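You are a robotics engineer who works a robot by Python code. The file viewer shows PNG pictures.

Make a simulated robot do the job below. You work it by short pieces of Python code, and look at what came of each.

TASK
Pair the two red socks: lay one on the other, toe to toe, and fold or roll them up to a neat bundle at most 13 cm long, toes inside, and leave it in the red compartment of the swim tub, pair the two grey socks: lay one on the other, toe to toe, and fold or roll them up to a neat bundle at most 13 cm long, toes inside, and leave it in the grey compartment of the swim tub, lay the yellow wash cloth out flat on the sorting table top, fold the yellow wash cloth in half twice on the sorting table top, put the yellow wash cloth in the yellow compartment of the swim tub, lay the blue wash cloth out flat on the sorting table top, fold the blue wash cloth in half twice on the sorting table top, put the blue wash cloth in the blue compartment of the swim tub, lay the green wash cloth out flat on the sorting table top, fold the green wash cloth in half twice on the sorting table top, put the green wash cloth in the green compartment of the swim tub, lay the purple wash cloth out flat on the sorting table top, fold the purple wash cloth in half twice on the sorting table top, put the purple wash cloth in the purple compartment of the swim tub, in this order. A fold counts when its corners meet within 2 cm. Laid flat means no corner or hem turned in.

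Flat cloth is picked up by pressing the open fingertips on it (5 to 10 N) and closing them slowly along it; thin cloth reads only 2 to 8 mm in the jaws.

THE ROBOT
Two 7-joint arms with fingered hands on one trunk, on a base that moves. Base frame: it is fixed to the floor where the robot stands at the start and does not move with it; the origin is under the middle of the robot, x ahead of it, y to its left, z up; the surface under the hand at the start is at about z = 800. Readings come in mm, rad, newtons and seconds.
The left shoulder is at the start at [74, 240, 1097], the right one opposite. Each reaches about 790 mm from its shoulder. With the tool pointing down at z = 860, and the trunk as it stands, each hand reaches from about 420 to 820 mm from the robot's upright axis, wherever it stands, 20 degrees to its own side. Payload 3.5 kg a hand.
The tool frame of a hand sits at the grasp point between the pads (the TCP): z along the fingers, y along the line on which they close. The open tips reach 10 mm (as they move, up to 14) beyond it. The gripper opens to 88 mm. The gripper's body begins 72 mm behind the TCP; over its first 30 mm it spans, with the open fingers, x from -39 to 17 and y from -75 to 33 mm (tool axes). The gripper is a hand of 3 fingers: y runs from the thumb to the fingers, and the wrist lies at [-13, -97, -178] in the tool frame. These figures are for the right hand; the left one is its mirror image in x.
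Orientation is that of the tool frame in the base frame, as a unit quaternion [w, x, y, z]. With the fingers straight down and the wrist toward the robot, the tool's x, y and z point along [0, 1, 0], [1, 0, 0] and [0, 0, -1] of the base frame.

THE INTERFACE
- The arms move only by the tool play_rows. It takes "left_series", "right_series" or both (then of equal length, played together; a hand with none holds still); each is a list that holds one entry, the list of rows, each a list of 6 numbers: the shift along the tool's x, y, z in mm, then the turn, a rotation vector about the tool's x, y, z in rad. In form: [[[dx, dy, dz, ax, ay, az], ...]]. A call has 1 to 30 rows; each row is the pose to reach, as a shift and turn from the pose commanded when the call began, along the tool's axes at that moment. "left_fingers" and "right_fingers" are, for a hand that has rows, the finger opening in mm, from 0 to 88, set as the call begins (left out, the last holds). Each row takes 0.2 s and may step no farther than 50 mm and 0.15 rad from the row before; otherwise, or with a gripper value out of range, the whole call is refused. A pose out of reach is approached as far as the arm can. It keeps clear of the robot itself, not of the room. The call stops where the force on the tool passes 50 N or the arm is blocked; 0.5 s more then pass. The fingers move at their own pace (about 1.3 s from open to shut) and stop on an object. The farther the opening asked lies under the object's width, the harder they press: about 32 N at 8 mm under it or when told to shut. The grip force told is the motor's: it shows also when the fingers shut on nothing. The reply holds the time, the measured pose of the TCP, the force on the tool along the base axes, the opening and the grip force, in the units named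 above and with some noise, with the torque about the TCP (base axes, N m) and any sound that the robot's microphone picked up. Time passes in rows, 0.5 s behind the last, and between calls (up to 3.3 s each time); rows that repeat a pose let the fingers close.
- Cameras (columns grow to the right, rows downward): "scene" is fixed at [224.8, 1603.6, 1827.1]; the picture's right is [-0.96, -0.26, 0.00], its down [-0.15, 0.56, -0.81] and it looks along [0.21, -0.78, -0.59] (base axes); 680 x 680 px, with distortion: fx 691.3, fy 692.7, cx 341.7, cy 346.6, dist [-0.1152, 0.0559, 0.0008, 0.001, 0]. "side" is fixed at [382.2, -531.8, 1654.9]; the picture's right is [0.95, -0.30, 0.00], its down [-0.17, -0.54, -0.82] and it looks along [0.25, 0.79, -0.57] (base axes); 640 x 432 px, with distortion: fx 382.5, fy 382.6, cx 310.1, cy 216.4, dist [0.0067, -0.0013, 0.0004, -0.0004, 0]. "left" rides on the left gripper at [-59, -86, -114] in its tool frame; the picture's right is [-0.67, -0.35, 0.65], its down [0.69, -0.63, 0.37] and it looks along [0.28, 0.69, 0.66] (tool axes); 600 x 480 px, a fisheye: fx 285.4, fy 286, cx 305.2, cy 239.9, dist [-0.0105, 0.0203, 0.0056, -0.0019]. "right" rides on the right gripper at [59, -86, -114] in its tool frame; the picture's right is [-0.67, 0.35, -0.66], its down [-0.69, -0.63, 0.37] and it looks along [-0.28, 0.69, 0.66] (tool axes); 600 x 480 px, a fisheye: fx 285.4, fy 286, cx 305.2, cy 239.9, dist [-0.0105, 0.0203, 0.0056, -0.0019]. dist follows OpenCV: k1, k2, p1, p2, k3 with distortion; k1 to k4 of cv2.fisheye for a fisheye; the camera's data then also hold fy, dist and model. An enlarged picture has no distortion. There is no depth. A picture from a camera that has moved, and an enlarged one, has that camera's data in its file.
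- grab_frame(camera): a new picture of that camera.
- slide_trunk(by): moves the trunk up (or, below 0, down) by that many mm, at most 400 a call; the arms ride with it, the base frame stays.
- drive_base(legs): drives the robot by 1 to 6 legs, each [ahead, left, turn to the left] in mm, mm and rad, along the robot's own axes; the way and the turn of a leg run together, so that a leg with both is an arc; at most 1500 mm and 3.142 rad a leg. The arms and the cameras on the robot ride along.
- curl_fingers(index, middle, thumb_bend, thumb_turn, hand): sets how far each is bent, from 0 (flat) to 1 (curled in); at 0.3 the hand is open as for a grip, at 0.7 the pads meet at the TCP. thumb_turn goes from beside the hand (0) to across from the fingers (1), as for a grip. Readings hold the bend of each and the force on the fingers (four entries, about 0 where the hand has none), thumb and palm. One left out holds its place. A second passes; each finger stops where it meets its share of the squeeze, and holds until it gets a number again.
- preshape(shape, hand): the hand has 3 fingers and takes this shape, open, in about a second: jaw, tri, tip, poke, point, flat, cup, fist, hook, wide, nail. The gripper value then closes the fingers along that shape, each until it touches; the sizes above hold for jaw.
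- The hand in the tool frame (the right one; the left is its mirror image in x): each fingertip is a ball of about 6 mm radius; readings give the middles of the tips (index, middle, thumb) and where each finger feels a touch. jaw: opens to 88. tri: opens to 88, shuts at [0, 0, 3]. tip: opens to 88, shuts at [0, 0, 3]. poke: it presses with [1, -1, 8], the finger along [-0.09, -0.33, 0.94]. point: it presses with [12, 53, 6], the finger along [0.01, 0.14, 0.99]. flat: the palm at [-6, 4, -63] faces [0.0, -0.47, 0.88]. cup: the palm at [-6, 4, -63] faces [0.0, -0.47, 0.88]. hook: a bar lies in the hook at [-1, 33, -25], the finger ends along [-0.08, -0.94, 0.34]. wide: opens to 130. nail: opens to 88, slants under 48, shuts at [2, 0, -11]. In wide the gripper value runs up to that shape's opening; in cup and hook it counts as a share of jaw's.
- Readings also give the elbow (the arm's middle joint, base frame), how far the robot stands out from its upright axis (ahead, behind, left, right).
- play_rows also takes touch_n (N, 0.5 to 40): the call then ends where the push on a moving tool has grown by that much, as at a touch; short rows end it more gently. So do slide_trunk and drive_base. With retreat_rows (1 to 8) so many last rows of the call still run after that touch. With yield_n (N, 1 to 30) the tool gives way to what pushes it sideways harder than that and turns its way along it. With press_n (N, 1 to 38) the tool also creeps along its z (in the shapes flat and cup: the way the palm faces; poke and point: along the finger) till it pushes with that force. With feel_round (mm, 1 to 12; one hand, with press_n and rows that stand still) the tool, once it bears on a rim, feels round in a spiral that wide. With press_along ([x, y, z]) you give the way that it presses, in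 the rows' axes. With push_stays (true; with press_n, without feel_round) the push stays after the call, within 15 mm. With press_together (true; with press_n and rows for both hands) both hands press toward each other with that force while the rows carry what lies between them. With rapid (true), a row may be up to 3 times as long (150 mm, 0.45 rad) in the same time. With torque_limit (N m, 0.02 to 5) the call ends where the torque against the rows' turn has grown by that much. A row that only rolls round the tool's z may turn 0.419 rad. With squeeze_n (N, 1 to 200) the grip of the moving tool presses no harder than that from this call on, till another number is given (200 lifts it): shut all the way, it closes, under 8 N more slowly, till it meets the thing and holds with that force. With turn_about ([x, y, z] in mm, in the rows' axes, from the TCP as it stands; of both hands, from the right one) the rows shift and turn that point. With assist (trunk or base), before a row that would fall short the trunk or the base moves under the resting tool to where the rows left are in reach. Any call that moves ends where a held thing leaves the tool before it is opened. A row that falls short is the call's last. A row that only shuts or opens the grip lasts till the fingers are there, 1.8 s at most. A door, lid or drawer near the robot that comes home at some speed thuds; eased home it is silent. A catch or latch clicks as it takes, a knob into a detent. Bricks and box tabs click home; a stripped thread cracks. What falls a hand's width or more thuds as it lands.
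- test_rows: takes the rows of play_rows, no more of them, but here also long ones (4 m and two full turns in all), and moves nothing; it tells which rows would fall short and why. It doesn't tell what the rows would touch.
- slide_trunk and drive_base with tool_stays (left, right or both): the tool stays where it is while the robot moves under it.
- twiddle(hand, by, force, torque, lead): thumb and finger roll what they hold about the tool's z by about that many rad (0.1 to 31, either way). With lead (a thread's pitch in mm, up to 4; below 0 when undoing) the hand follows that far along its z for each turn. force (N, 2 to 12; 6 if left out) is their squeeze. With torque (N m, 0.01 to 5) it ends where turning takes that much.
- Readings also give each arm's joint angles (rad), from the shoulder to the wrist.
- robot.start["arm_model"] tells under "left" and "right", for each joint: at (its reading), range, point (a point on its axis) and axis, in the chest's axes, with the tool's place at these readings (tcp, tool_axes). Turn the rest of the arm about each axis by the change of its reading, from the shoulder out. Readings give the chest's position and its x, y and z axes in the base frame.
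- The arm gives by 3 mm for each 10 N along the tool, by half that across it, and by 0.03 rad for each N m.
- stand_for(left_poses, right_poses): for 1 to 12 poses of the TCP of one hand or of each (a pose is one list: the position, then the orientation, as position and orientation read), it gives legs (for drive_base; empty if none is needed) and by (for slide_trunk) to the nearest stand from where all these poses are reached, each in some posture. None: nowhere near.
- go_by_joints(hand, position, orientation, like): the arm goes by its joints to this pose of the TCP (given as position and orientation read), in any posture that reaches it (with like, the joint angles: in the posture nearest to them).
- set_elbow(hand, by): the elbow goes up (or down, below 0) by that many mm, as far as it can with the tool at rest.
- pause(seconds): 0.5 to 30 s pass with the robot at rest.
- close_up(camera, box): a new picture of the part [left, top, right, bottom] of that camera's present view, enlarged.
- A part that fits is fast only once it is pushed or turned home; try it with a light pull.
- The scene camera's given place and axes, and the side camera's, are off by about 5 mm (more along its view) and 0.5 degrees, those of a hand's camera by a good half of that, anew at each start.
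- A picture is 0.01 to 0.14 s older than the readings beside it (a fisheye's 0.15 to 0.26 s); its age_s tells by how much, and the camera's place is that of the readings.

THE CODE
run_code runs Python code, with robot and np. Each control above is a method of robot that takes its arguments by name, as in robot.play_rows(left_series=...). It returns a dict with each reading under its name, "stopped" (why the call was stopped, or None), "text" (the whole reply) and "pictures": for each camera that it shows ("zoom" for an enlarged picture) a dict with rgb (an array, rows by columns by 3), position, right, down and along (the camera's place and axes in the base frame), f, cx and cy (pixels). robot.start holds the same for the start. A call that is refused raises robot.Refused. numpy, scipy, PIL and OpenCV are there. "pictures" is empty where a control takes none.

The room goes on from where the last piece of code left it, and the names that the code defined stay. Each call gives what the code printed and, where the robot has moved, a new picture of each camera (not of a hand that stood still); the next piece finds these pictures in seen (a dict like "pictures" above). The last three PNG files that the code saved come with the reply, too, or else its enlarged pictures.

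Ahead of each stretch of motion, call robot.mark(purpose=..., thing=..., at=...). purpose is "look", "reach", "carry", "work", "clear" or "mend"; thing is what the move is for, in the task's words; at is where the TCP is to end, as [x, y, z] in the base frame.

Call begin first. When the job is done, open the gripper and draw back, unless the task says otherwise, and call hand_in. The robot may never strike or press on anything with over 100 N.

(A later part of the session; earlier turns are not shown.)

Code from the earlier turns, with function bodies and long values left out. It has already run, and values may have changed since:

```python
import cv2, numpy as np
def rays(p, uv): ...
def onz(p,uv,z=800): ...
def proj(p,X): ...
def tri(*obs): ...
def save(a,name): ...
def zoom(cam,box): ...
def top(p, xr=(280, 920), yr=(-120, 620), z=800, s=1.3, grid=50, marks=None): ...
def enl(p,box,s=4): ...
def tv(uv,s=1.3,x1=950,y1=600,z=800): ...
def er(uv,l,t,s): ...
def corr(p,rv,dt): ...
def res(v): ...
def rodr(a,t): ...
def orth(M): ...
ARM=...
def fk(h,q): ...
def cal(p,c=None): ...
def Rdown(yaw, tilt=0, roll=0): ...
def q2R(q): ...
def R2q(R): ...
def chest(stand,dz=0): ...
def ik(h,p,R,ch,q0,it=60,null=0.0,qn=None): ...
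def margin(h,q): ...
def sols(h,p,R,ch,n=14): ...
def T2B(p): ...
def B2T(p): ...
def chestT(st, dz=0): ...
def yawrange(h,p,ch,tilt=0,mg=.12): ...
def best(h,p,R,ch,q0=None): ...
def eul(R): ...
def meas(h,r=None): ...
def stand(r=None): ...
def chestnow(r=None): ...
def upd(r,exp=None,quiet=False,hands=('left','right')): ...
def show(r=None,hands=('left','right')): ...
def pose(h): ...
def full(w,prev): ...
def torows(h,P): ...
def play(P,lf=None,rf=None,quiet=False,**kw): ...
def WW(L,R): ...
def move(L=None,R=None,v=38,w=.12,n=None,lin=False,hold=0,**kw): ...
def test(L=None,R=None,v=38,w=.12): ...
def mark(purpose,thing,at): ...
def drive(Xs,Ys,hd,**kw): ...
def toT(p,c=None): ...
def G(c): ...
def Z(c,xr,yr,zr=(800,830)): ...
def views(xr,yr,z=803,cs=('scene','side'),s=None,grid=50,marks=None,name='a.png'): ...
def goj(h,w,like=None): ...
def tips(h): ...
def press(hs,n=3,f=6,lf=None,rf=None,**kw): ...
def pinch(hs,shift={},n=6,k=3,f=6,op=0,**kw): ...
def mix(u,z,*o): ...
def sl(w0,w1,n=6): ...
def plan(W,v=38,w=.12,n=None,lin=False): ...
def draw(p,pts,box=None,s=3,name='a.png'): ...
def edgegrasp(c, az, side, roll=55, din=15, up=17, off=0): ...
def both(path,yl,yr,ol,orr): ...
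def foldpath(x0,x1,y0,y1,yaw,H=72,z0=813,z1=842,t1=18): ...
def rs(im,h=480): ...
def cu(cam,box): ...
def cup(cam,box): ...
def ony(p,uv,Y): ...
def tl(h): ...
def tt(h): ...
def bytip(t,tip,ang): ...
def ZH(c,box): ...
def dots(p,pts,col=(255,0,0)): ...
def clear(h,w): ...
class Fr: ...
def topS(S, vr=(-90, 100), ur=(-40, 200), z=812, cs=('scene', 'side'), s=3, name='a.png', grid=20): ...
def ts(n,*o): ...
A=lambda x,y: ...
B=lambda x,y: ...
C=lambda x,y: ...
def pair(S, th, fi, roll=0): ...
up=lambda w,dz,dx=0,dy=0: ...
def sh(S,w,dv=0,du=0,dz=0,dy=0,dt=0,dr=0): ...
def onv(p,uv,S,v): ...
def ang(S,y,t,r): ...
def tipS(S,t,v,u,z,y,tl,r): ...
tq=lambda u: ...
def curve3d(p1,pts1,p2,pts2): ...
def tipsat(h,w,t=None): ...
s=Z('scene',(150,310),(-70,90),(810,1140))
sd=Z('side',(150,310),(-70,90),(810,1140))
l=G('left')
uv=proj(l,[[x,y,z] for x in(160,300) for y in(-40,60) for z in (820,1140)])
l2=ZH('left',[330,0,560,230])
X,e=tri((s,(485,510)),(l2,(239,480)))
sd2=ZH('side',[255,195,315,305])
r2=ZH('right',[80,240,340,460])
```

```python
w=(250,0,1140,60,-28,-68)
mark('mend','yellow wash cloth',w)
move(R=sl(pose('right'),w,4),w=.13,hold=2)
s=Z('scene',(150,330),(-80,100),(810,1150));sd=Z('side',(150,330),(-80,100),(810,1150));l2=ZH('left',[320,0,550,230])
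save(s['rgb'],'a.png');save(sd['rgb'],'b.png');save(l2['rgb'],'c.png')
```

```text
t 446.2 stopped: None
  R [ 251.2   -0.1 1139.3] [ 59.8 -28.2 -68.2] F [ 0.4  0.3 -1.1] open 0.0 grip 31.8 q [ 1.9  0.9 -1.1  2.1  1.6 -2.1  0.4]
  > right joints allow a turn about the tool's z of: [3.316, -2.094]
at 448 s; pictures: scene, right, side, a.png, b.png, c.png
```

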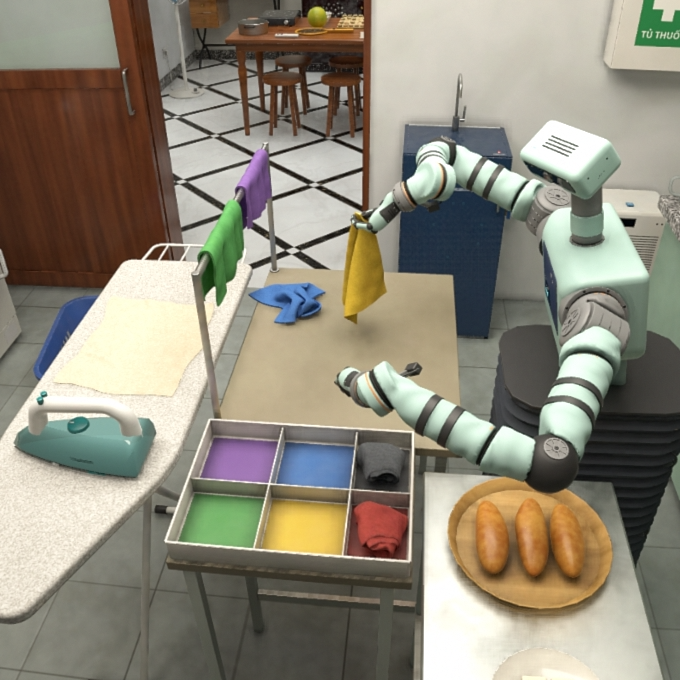

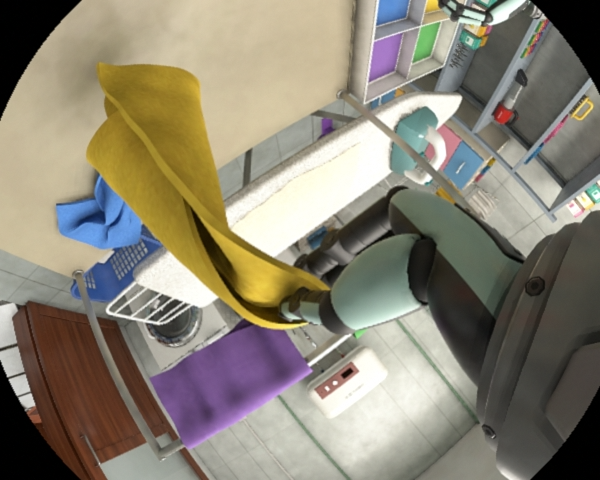

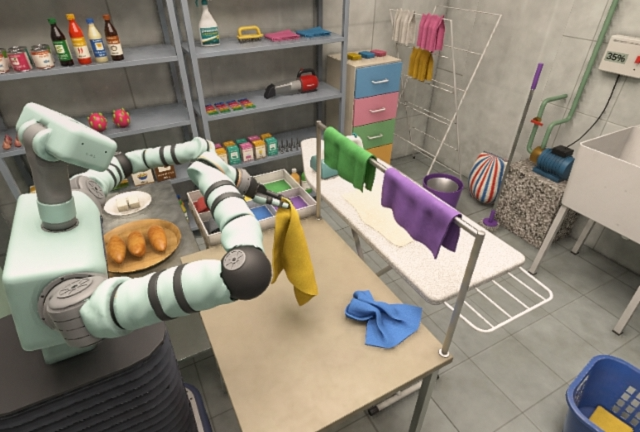

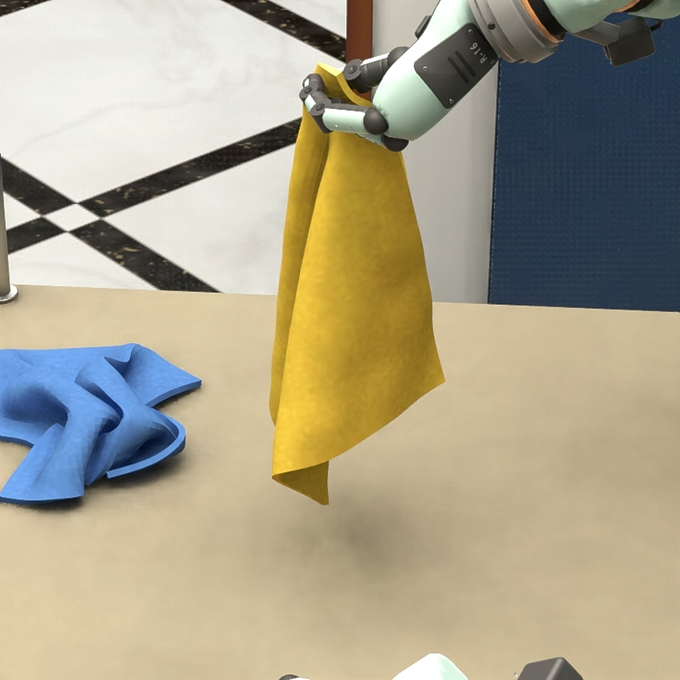

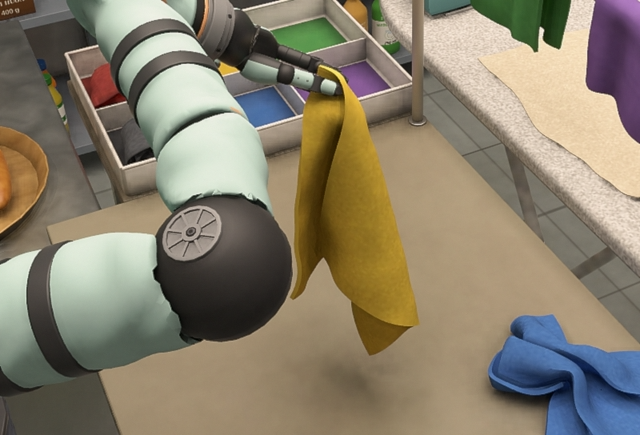

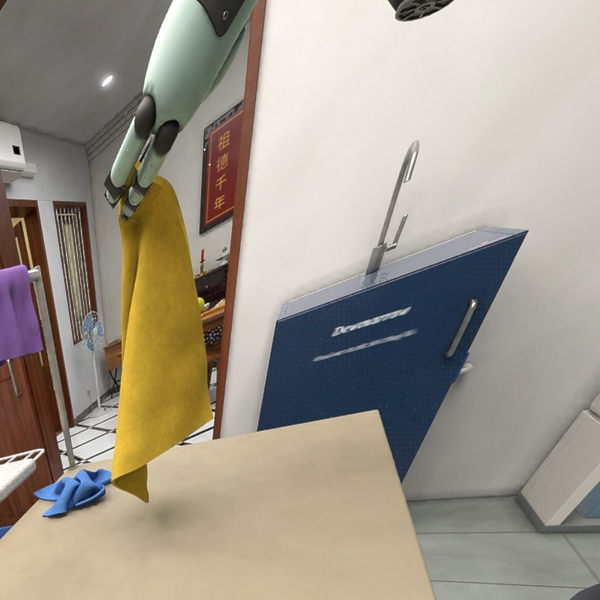

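```python
c1,e=tri((sd,(292,298)),(s,(445,381)),(l2,(212,420)));print('c1',c1,e)
X,e=tri((sd,(370,355)),(s,(328,505)),(l2,(148,504)));print('bottom',X,e)
r2=G('right')
for X,e,d in curve3d(s,[(420,400),(390,420),(360,441),(320,462),(280,472)],l2,[(212,420),(185,440),(150,461),(120,478),(111,483)]): print('hem',X.round(0),e,d)
for X,e,d in curve3d(s,[(437,350),(431,300),(422,240),(408,180)],l2,[(212,420),(207,370),(201,310),(190,240),(175,190)]): print('edge',X.round(0),e,d)
print(proj(r2,c1))
for az in (185,165,145):
  for rl in (55,65):
    g,yw,r_,zd=edgegrasp(c1,az,1,roll=rl);w=tuple(g)+(yw,0,r_)
    q,err,Ps=best('left',g,Rdown(yw,0,r_),chestnow());print(az,rl,q.round(1),round(err,1),Ps[3].round(0),clear('left',w)[3].round(0))
print(ARM['left']['lo'],ARM['left']['hi'])
```

```text
c1 [181.1 -31.6 931.9] [1.8, 0.9, 1.9]
bottom [255.9 -44.4 824.1] [2.4, 3.0, 2.3]
hem [196. -26. 922.] 0.1 [194.6 432.9]
hem [213. -11. 916.] 0.1 [175.7 445.6]
hem [230.  11. 913.] 0.2 [156.  457.4]
hem [253.  27. 907.] 0.0 [133.4 470.4]
hem [278.  22. 895.] 0.0 [116.1 480.2]
edge [188. -96. 916.] 0.0 [211.7 417. ]
edge [192. -69. 968.] 0.0 [207.8 377.8]
edge [ 199.  -63. 1014.] 0.0 [203.4 333.5]
edge [ 212. -144. 1012.] 0.0 [202.7 327.5]
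[95.  63.2]
185 55 [ 1.  -0.4 -0.2  1.2 -0.7 -2.5  3. ] 435.1 [-39. 194. 910.] [  52. -140. 1040.]
185 65 [ 0.9 -0.4 -0.3  1.1 -0.8 -2.4  3. ] 425.0 [-56. 197. 895.] [  38. -141. 1012.]
165 55 [ 0.9 -0.4 -0.6  1.3 -0.3 -2.3  3. ] 171.2 [-63. 191. 894.] [  22.  -89. 1040.]
165 65 [ 0.8 -0.4 -0.7  1.4 -0.5 -2.1  3. ] 156.9 [-84. 195. 878.] [   9.  -86. 1012.]
145 55 [ 0.8 -0.4 -0.8  1.6 -0.1 -2.1  2.8] 0.8 [-77. 192. 884.] [  12.  -32. 1040.]
145 65 [ 0.7 -0.4 -0.8  1.6 -0.3 -1.9  2.8] 0.0 [-90. 206. 867.] [   1.  -24. 1012.]
[-1.2 -0.4 -2.6  0.  -2.9 -2.9 -3. ] [3.  2.6 2.6 2.5 2.9 2.9 3. ]
at 448 s; pictures: none, as the robot has not moved
```

```python
ch=chestnow()
off=c1-meas('right')[0]
res=[]
for X,Y in [(280,0),(280,60),(330,60),(330,120),(280,120),(330,0)]:
  for yR in (15,30,45):
    Rr=Rdown(yR,-28,-68);qR,eR,PR=best('right',(X,Y,1140),Rr,ch,q0=[1.9,.9,-1.1,2.1,1.6,-2.1,.4])
    c=np.array([X,Y,1140])+rodr([0,0,1],np.radians(yR-60))@off
    for mis in (15,30):
      yL=yR+58-mis;qL,eL,PL=best('left',c+[0,0,14],Rdown(yL,0,-65),ch)
      if eR<2 and eL<2: print(X,Y,yR,mis,'R',qR.round(1),'L',qL.round(1),PL[3].round(0))
```

```text
280 0 15 15 R [ 2.3  0.6 -1.7  1.4  2.1 -2.3  1. ] L [ 0.6 -0.3 -0.8  1.8 -0.3 -1.9  2.7] [-98. 240. 846.]
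280 0 15 30 R [ 2.3  0.6 -1.7  1.4  2.1 -2.3  1. ] L [ 0.6 -0.1 -0.7  2.  -0.1 -1.7  2.5] [-83. 286. 837.]
280 0 30 30 R [ 2.2  0.7 -1.5  1.6  1.9 -2.2  0.8] L [ 0.6 -0.3 -0.8  1.8 -0.3 -1.9  2.7] [-98. 228. 852.]
280 60 15 15 R [ 2.3  0.4 -1.7  1.2  2.2 -2.4  1. ] L [ 0.5 -0.2 -0.7  2.  -0.3 -1.8  2.6] [-112.  275.  828.]
280 60 15 30 R [ 2.3  0.4 -1.7  1.2  2.2 -2.4  1. ] L [ 0.5  0.  -0.7  2.1 -0.  -1.7  2.4] [-101.  322.  823.]
280 60 30 15 R [ 2.2  0.5 -1.5  1.4  1.9 -2.2  0.8] L [ 0.6 -0.3 -0.7  1.8 -0.5 -2.   2.8] [-120.  218.  848.]
280 60 30 30 R [ 2.2  0.5 -1.5  1.4  1.9 -2.2  0.8] L [ 0.5 -0.2 -0.7  2.  -0.3 -1.9  2.6] [-112.  263.  832.]
280 60 45 30 R [ 2.1  0.6 -1.4  1.7  1.7 -2.1  0.6] L [ 0.6 -0.4 -0.7  1.7 -0.5 -2.   2.9] [-115.  207.  856.]
330 60 15 15 R [ 2.1  0.2 -1.4  0.8  1.8 -2.4  0.8] L [ 0.7 -0.1 -0.6  1.9 -0.2 -1.8  2.6] [-74. 281. 843.]
330 60 15 30 R [ 2.1  0.2 -1.4  0.8  1.8 -2.4  0.8] L [ 0.7  0.  -0.6  2.   0.  -1.6  2.4] [-65. 328. 839.]
330 60 30 15 R [ 2.1  0.4 -1.4  1.2  1.7 -2.2  0.6] L [ 0.7 -0.3 -0.6  1.7 -0.4 -2.   2.8] [-80. 223. 863.]
330 60 30 30 R [ 2.1  0.4 -1.4  1.2  1.7 -2.2  0.6] L [ 0.7 -0.2 -0.6  1.8 -0.2 -1.8  2.6] [-73. 269. 847.]
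330 60 45 30 R [ 2.   0.6 -1.3  1.4  1.6 -2.1  0.4] L [ 0.8 -0.3 -0.6  1.6 -0.4 -2.   2.9] [-75. 212. 872.]
330 120 30 15 R [ 2.1  0.2 -1.3  0.9  1.6 -2.2  0.5] L [ 0.6 -0.2 -0.6  1.9 -0.4 -1.9  2.7] [-90. 257. 843.]
330 120 30 30 R [ 2.1  0.2 -1.3  0.9  1.6 -2.2  0.5] L [ 0.6 -0.1 -0.6  2.  -0.2 -1.7  2.5] [-86. 304. 832.]
330 120 45 15 R [ 2.   0.4 -1.2  1.2  1.5 -2.1  0.4] L [ 0.7 -0.4 -0.5  1.6 -0.6 -2.1  3. ] [-86. 202. 872.]
330 120 45 30 R [ 2.   0.4 -1.2  1.2  1.5 -2.1  0.4] L [ 0.7 -0.2 -0.6  1.8 -0.4 -1.9  2.7] [-86. 246. 849.]
280 120 15 15 R [ 2.2  0.1 -1.5  0.8  2.1 -2.5  0.9] L [ 0.5 -0.1 -0.6  2.2 -0.2 -1.8  2.4] [-126.  310.  815.]
280 120 15 30 R [ 2.2  0.1 -1.5  0.8  2.1 -2.5  0.9] L [ 0.5  0.1 -0.5  2.3  0.1 -1.6  2.3] [-118.  359.  815.]
280 120 30 15 R [ 2.2  0.3 -1.5  1.2  1.9 -2.3  0.8] L [ 0.5 -0.2 -0.7  2.  -0.5 -2.   2.7] [-130.  252.  829.]
280 120 30 30 R [ 2.2  0.3 -1.5  1.2  1.9 -2.3  0.8] L [ 0.5 -0.1 -0.7  2.2 -0.2 -1.8  2.5] [-125.  298.  818.]
280 120 45 30 R [ 2.2  0.5 -1.4  1.5  1.7 -2.1  0.6] L [ 0.5 -0.3 -0.7  1.9 -0.5 -2.   2.7] [-126.  241.  835.]
330 0 15 15 R [ 2.1  0.5 -1.5  1.1  1.9 -2.3  0.8] L [ 0.8 -0.2 -0.7  1.7 -0.2 -1.8  2.7] [-60. 246. 863.]
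330 0 15 30 R [ 2.1  0.5 -1.5  1.1  1.9 -2.3  0.8] L [ 0.8 -0.1 -0.7  1.8 -0.  -1.6  2.5] [-49. 292. 855.]
330 0 30 30 R [ 2.1  0.6 -1.4  1.4  1.7 -2.2  0.6] L [ 0.8 -0.2 -0.7  1.6 -0.3 -1.8  2.8] [-59. 234. 870.]
at 448 s; pictures: none, as the robot has not moved
```

```python
import io,contextlib
def qtest(L=None,R=None):
    with contextlib.redirect_stdout(io.StringIO()): t=test(L=L,R=R)
    return '\n'.join(x for x in t['text'].split('\n') if 'fingertips at' not in x)[:330]
qL0=np.array([.7,1.3,-.3,1.8,2.3,-1.2,.2])
for X,Y,yR,mis,rl in [(280,60,30,25,-60),(300,40,20,25,-60),(300,40,20,25,-50),(330,100,30,25,-60),(260,40,15,30,-60)]:
    c=np.array([X,Y,1140])+rodr([0,0,1],np.radians(yR-60))@off;yL=yR+58-mis
    wl=tuple(c+[0,0,14])+(yL,0,rl);wr=(X,Y,1140,yR,-28,-68)
    print(X,Y,yR,mis,rl,'L:',qtest(L=sl(pose('left'),wl,3)),'| R:',qtest(R=[wr]))
    q=qL0.copy()
    for w in sl(pose('left'),wl,12): q,e,Ps=ik('left',w[:3],Rdown(*w[3:]),ch,q,it=30)
    print('   track',q.round(1),round(e,1),Ps[3].round(0))
```

```text
280 60 30 25 -60 L: every row is in reach | R: every row is in reach
   track [ 0.7 -0.1 -0.8  1.9 -0.  -2.2  2.9] 0.0 [-68. 267. 851.]
300 40 20 25 -60 L: every row is in reach | R: every row is in reach
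   track [ 0.8 -0.  -0.8  1.9  0.1 -2.1  2.8] 0.0 [-43. 298. 857.]
300 40 20 25 -50 L: every row is in reach | R: every row is in reach
   track [ 0.9  0.  -0.8  1.9  0.5 -2.4  3. ] 0.0 [ -3. 301. 889.]
330 100 30 25 -60 L: every row is in reach | R: every row is in reach
   track [ 0.8 -0.  -0.7  1.9  0.  -2.1  2.8] 0.0 [-43. 300. 857.]
260 40 15 30 -60 L: every row is in reach | R: every row is in reach
   track [ 0.7  0.1 -0.8  2.2  0.2 -2.   2.7] 0.0 [-53. 335. 846.]
at 448 s; pictures: scene, side
```

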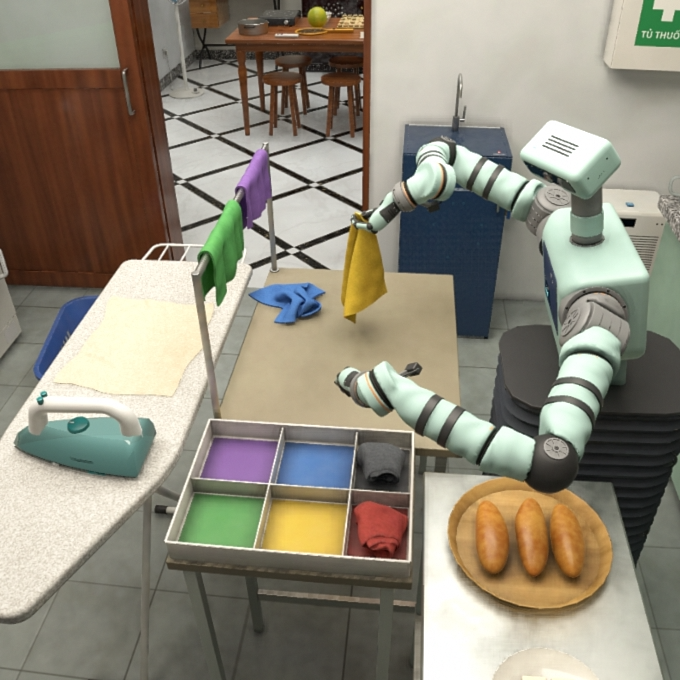

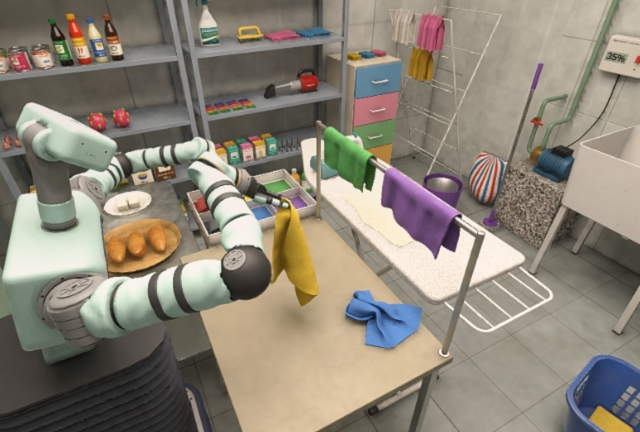

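```python
X,Y,Zr,yR=275,40,1180,20
c=np.array([X,Y,Zr])+rodr([0,0,1],np.radians(yR-60))@off;yL=55;rl=-62
Rl=Rdown(yL,0,rl);pre=c+[0,0,14]-35*Rl[:,2]
wl=tuple(pre)+(yL,0,rl);wr=(X,Y,Zr,yR,-28,-68);print(c,wl)
WL=sl(pose('left'),wl,4);WR=sl(pose('right'),wr,4)
for k in (0,1,2): WL[k][2]+=[25,30,18][k]
print(qtest(L=WL,R=WR))
q=qL0.copy()
for w in WL: q,e,Ps=ik('left',w[:3],Rdown(*w[3:]),ch,q,it=60);print(Ps[3].round(0),clear('left',w)[5].round(0))
mark('mend','yellow wash cloth',wl)
move(L=WL,R=WR,lf=32,hold=2)
s=Z('scene',(150,330),(-50,130),(900,1100));sd=Z('side',(150,330),(-50,130),(900,1100))
save(s['rgb'],'a.png');save(sd['rgb'],'b.png')
```

```text
[201.1  61.  972.6] (np.float64(175.74248480189837), np.float64(78.70760883818858), np.float64(1003.0086804804274), 55, 0, -62)
every row is in reach
[-106.  635. 1078.] [  99.  348. 1095.]
[ -53.  594. 1012.] [  80.  250. 1109.]
[ 14. 467. 935.] [  69.  149. 1110.]
[-29. 292. 869.] [  67.   50. 1109.]
t 452.6 stopped: None
  L [ 173.7   77.2 1002.4] [ 55.1  -0.  -61.8] F [-0.9  0.8 -0.6] open 29.4 grip 0.1 q [ 0.9 -0.  -0.8  2.2  0.4 -2.6  3. ]
  R [ 275.2   41.1 1179.8] [ 20.1 -27.6 -68. ] F [ 0.1 -0.4 -1. ] open 0.0 grip 31.5 q [ 2.3  0.5 -1.5  1.3  2.1 -2.5  1. ]
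  > left joints allow a turn about the tool's z of: [4.538, -0.175] | right joints allow a turn about the tool's z of: [1.222, -0.873]
at 454 s; pictures: scene, right, left, side, a.png, b.png
```

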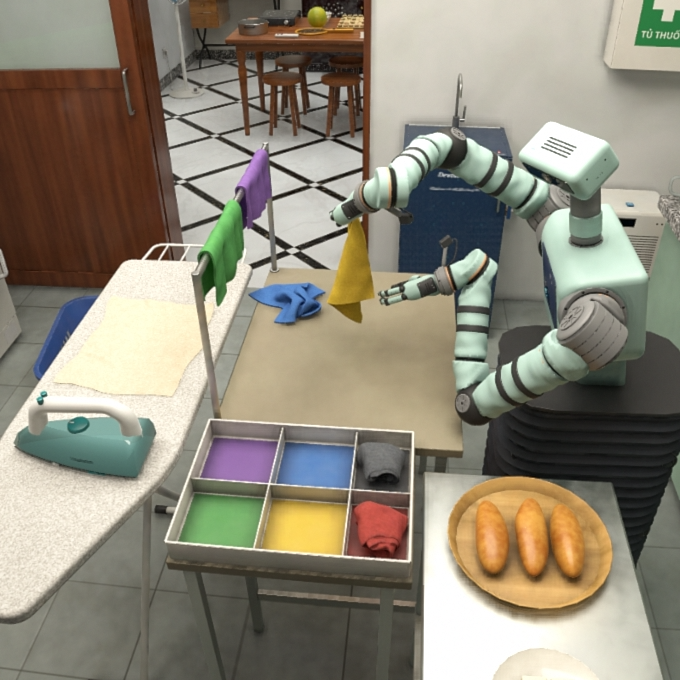

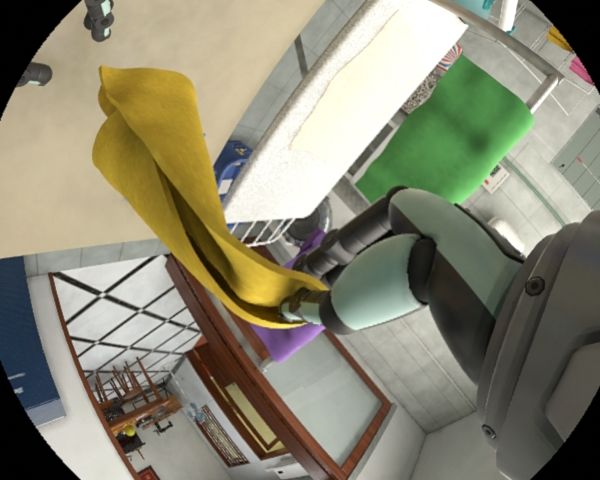

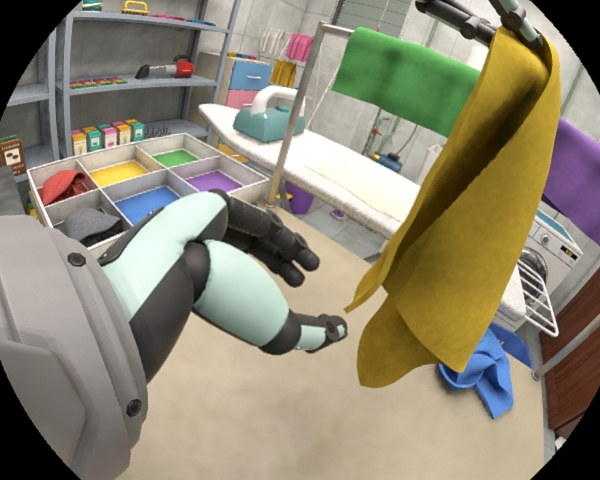

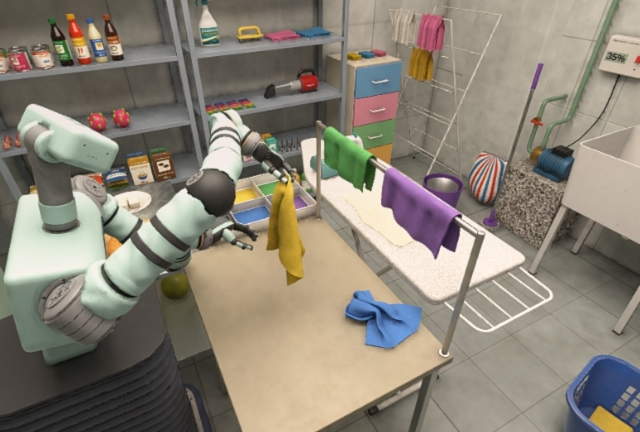

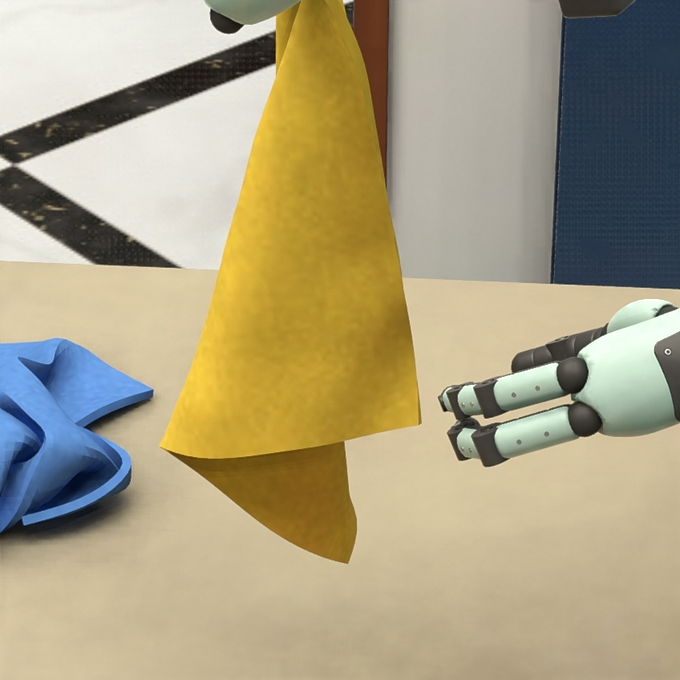

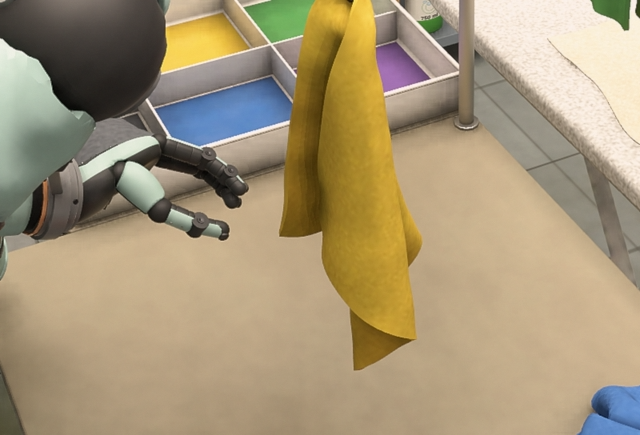

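```python
l=G('left');r2=G('right')
c1,e=tri((sd,(280,235)),(s,(421,424)),(l,(346,311)),(r2,(101,67)));print('c1',c1,e)
for X,e,d in curve3d(s,[(390,431),(350,440),(300,450)],l,[(346,311),(365,300),(383,283),(400,262)]): print('hem',X.round(0),e,d)
for X,e,d in curve3d(sd,[(300,236),(318,232)],s,[(421,424),(390,431),(350,440),(300,450)]): print('hem',X.round(0),e,d)
for X,e,d in curve3d(sd,[(284,200),(286,160),(291,110)],l,[(346,311),(358,285),(382,255),(410,212),(440,155)]): print('edge',X.round(0),e,d)
print(tips('left').round(0))
X,e=tri((sd,(222,231)),(s,(521,362)),(l,(338,328)));print('thumb seen',X,e)
```

```text
c1 [209.1  60.9 972.7] [1.3, 1.5, 0.5, 0.8]
hem [221.  59. 967.] 0.0 [351.7 307.7]
hem [238.  57. 960.] 0.0 [359.5 303.2]
hem [259.  55. 952.] 0.0 [367.6 297.5]
hem [226.  61. 966.] 0.0 [376.9 433.9]
hem [242.  63. 962.] 0.0 [339.2 442.2]
edge [ 216.   62. 1004.] 0.1 [368.3 272.2]
edge [ 220.   59. 1043.] 0.1 [401.4 225.2]
edge [ 227.   58. 1086.] 0.1 [437.6 159.6]
[[ 190.   93. 1005.]
 [ 186.   95.  992.]
 [ 163.   57. 1001.]]
thumb seen [ 165.5   55.5 1000.5] [1.8, 1.8, 0.9]
at 458 s; pictures: none, as the robot has not moved
```

```python
W=[(205,66,991,54,0,-64),(230,60,986,54,0,-65)]
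print(qtest(L=W))
mark('mend','yellow wash cloth',W[-1])
move(L=W,v=22)
print(tips('left').round(0))
l=ZH('left',[220,180,420,380]);sd=Z('side',(150,300),(0,120),(930,1050))
save(np.concatenate([rs(l['rgb'],500),rs(sd['rgb'],500)],1),'a.png')
```

```text
every row is in reach
t 460.9 stopped: None
  L [233.2  59.1 987.7] [ 54.3   0.2 -64.6] F [ 0.2  0.8 -0.3] open 29.4 grip 0.0 q [ 0.9 -0.  -0.8  2.   0.2 -2.2  2.9]
  > left joints allow a turn about the tool's z of: [4.189, -0.349]
[[250.  74. 991.]
 [246.  76. 977.]
 [222.  39. 986.]]
at 462 s; pictures: scene, left, side, a.png
```

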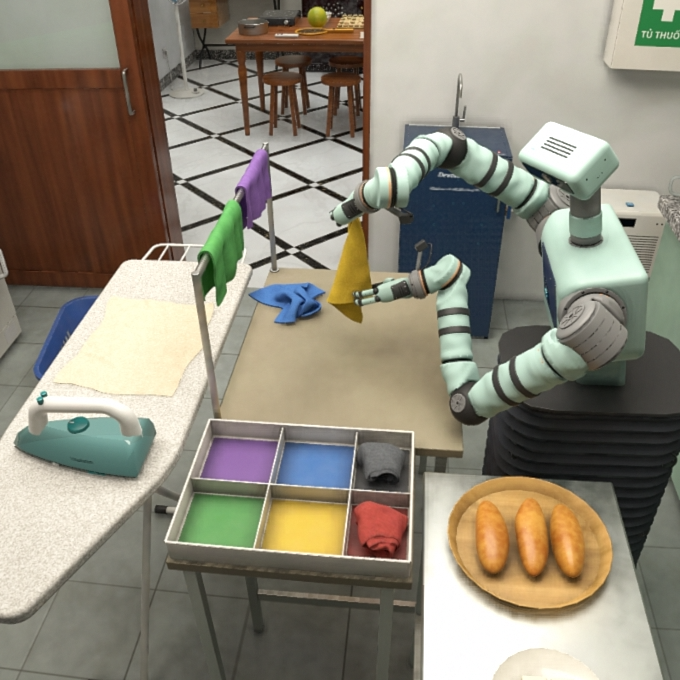

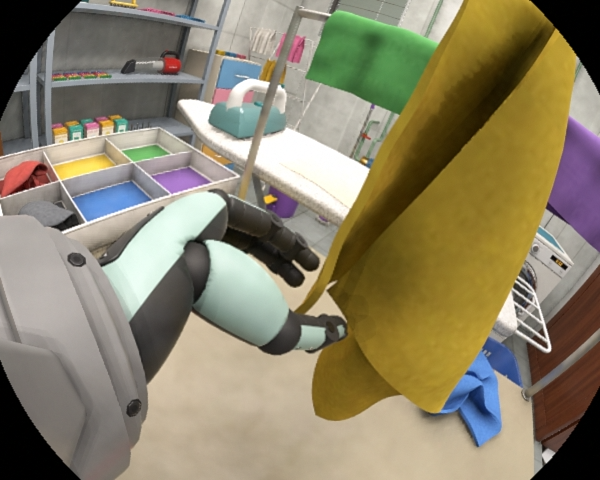

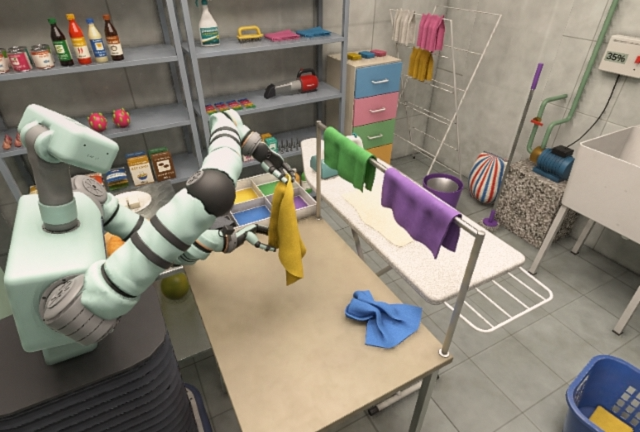

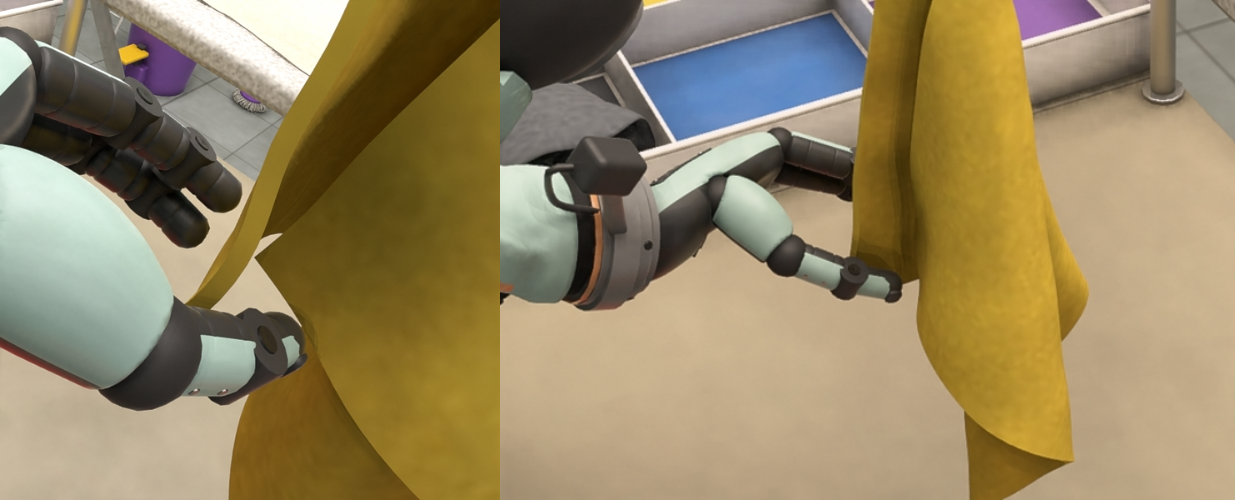

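```python
w=pose('left')
move(L=[up(w,-1,dx=-2)],n=2,hold=5,lf=0)
print(tt('left'))
l=ZH('left',[220,180,420,380]);s=Z('scene',(150,300),(0,120),(930,1050))
save(np.concatenate([rs(l['rgb'],500),rs(s['rgb'],500)],1),'a.png')
```

```text
t 466.7 stopped: None
  L [231.4  59.1 984.7] [ 54.3   0.2 -64.6] F [0.1 0.3 0.7] open 0.0 grip 32.0 q [ 0.9 -0.  -0.8  2.   0.2 -2.2  2.9]
  > left joints allow a turn about the tool's z of: [4.189, -0.349]
[[-4.5  4.   4.5]
 [10.  -0.5  4.4]
 [ 0.3 -7.7  3.1]]
at 468 s; pictures: scene, left, side, a.png
```

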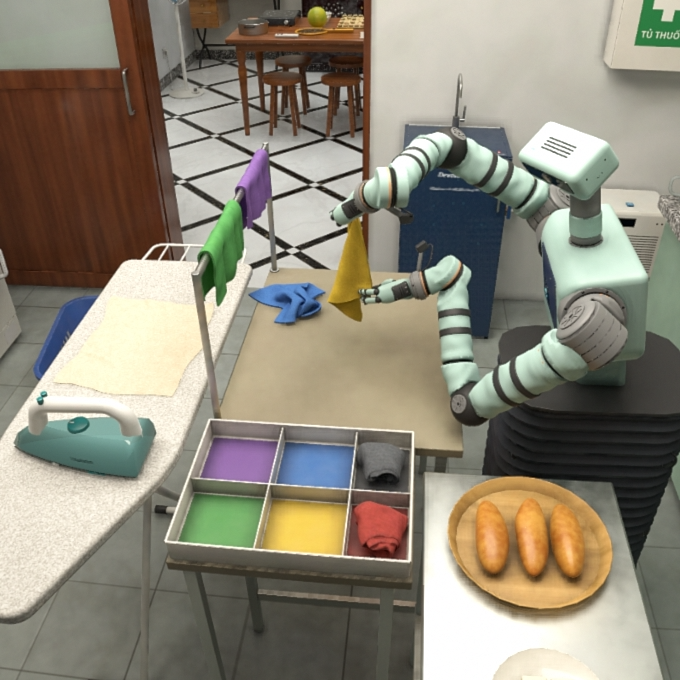

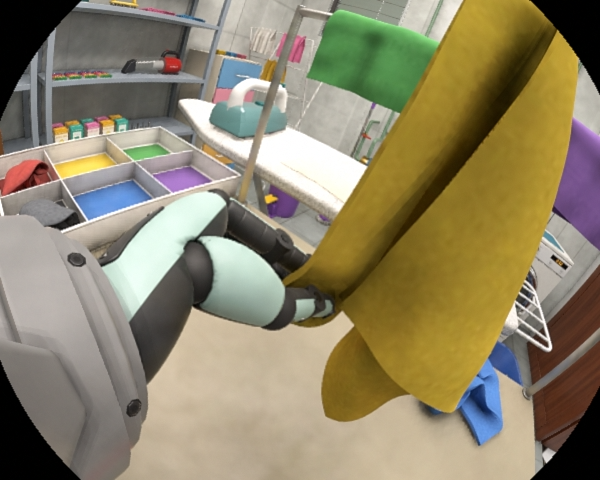

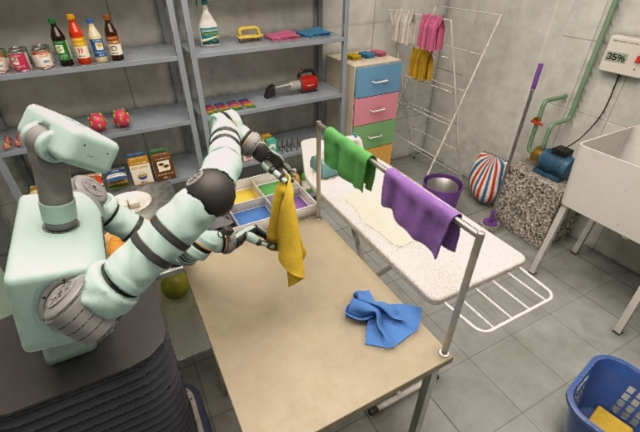

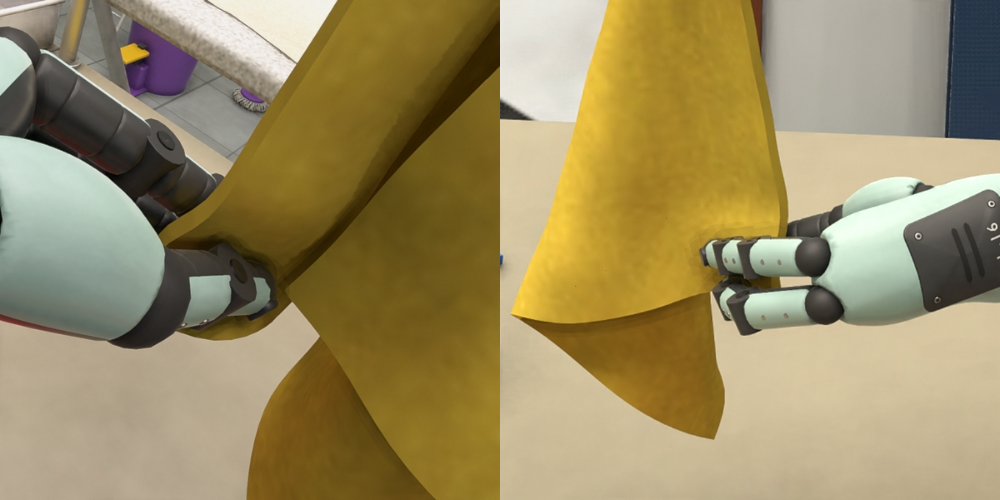

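```python
def span(wl1,wr1,n=6,d=None,lift=0):
    # both hands, keeping their distance: the line between them turns evenly
    wl0,wr0=pose('left'),pose('right');wl1=np.array(wl1,float);wr1=np.array(wr1,float)
    A=sl(wl0,wl1,n);B=sl(wr0,wr1,n);d0=wl0[:3]-wr0[:3];d1=wl1[:3]-wr1[:3];n0,n1=np.linalg.norm(d0),np.linalg.norm(d1)
    om=np.arccos(np.clip(d0@d1/n0/n1,-1,1))
    for k in range(n):
        u=(k+1)/n;e=(np.sin((1-u)*om)*d0/n0+np.sin(u*om)*d1/n1)/np.sin(om) if om>1e-3 else d1/n1
        D=n0+(n1-n0)*u-(d or 0)*np.sin(np.pi*u);m=(A[k][:3]+B[k][:3])/2+[0,0,lift*np.sin(np.pi*u)]
        A[k][:3]=m+e*D/2;B[k][:3]=m-e*D/2
    return A,B
WL,WR=span((120,170,1075,0,-8,3),(120,-30,1075,0,-8,8),d=6,lift=15)
for a,b in zip(WL,WR): print(a.round(0),b.round(0))
print(qtest(L=WL,R=WR))
```

```text
[211.  86. 998.  45.   3. -54.] [ 251.   20. 1180.   19.  -23.  -55.]
[ 191.  111. 1013.   35.    5.  -42.] [ 227.    2. 1172.   17.  -19.  -42.]
[ 172.  132. 1030.   26.    4.  -30.] [ 201.  -12. 1158.   13.  -15.  -30.]
[ 154.  149. 1045.   16.    2.  -18.] [ 174.  -23. 1135.    9.  -12.  -17.]
[ 137.  162. 1060.    8.   -2.   -7.] [ 147.  -29. 1107.    5.   -9.   -5.]
[ 120.  170. 1075.    0.   -8.    3.] [ 120.  -30. 1075.   -0.   -8.    8.]
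left hand would fall short: row 7, 8, 9, 10, 11, 12, 13, 14, 15 (row 7: the arm would meet the robot's body; short by 7.0 mm and 0.052 rad; another posture of the arm reaches the last pose; with assist the robot looks for a place from which the rows are in reach)
at 472 s; pictures: scene, side
```

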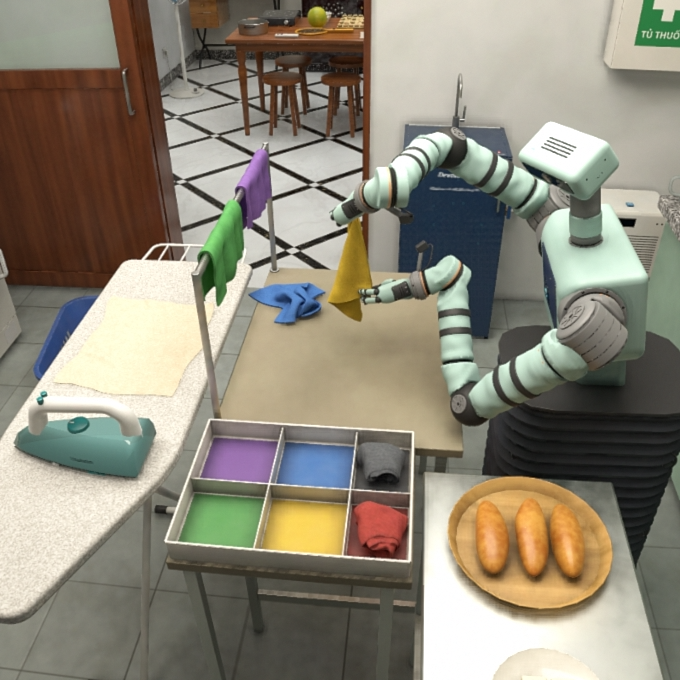

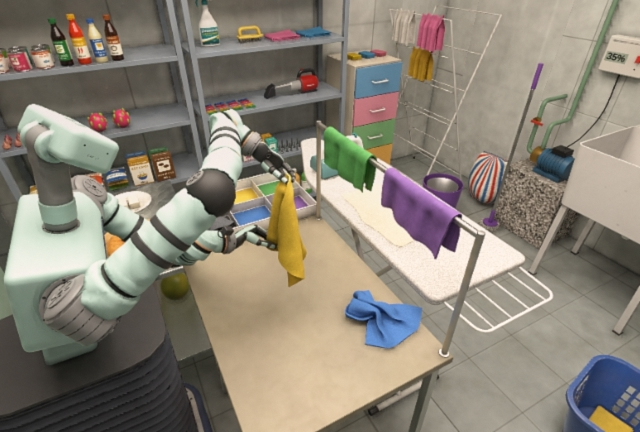

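```python
def withang(W,angs):
    W=[np.array(w,float) for w in W]
    for w,a in zip(W,angs): w[3:]=a
    return W
for Xe,angs in [(190,[(38,0,-62),(20,3,-58),(0,6,-50),(-12,8,-38),(-14,8,-22),(-8,5,-8)]),
                (220,[(38,0,-62),(20,3,-58),(0,6,-50),(-12,8,-38),(-14,8,-22),(-8,5,-8)]),
                (160,[(35,0,-62),(12,3,-58),(-10,6,-50),(-25,8,-38),(-25,8,-22),(-12,5,-8)])]:
    WL,WR=span((Xe,170,1070,0,0,0),(Xe,-30,1070,0,5,8),d=6,lift=10);WL=withang(WL,angs)
    print(Xe,qtest(L=WL,R=WR))
```

```text
190 every row is in reach
220 every row is in reach
160 every row is in reach
at 477 s; pictures: scene, side
```

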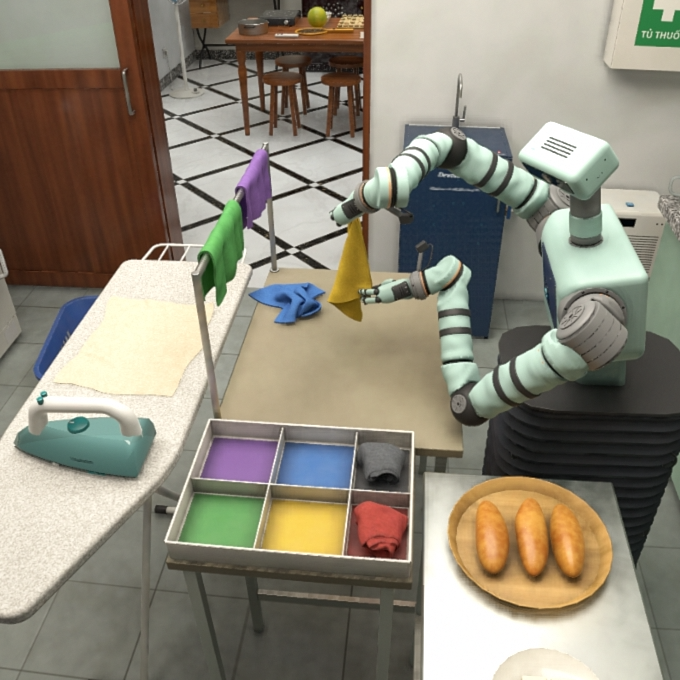

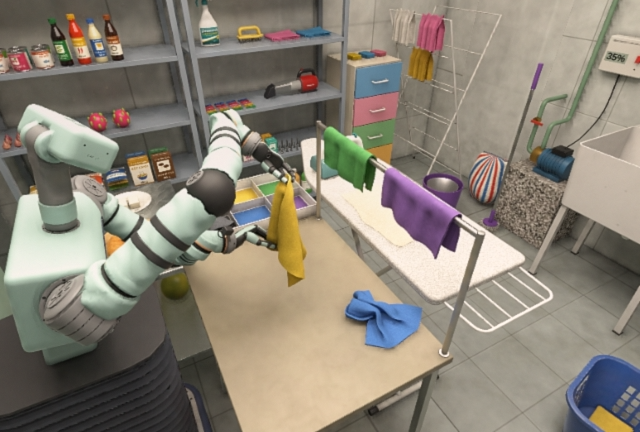

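```python
angs=[(36,0,-62),(15,3,-58),(-5,6,-50),(-17,8,-36),(-17,6,-19),(-6,0,-3)]
WL,WR=span((150,170,1065,0,0,0),(150,-30,1065,3,0,8),d=6,lift=10);WL=withang(WL,angs)
r=qtest(L=WL,R=WR);print(r)
if r.startswith('every'):
    mark('mend','yellow wash cloth',WL[-1])
    move(L=WL,R=WR,w=.125,hold=2)
    s=Z('scene',(100,220),(-70,210),(810,1090));sd=Z('side',(100,220),(-70,210),(810,1090))
    save(s['rgb'],'a.png');save(sd['rgb'],'b.png')
```

```text
every row is in reach
t 485.8 stopped: None
  L [ 150.4  169.5 1064.9] [-5.9  0.1 -3. ] F [-0.  -0.1 -0.5] open 0.0 grip 32.1 q [ 1.8  0.9 -1.   2.2  2.  -2.1  2.2]
  R [ 149.3  -30.1 1065.8] [2.9 0.1 8.2] F [-0.1 -0.7  0.1] open 0.0 grip 31.6 q [ 2.   1.4 -1.3  2.3  1.9 -1.5  1.9]
  > left joints allow a turn about the tool's z of: [2.094, -1.396] | right joints allow a turn about the tool's z of: [1.571, -1.92]
at 487 s; pictures: scene, right, left, side, a.png, b.png
```

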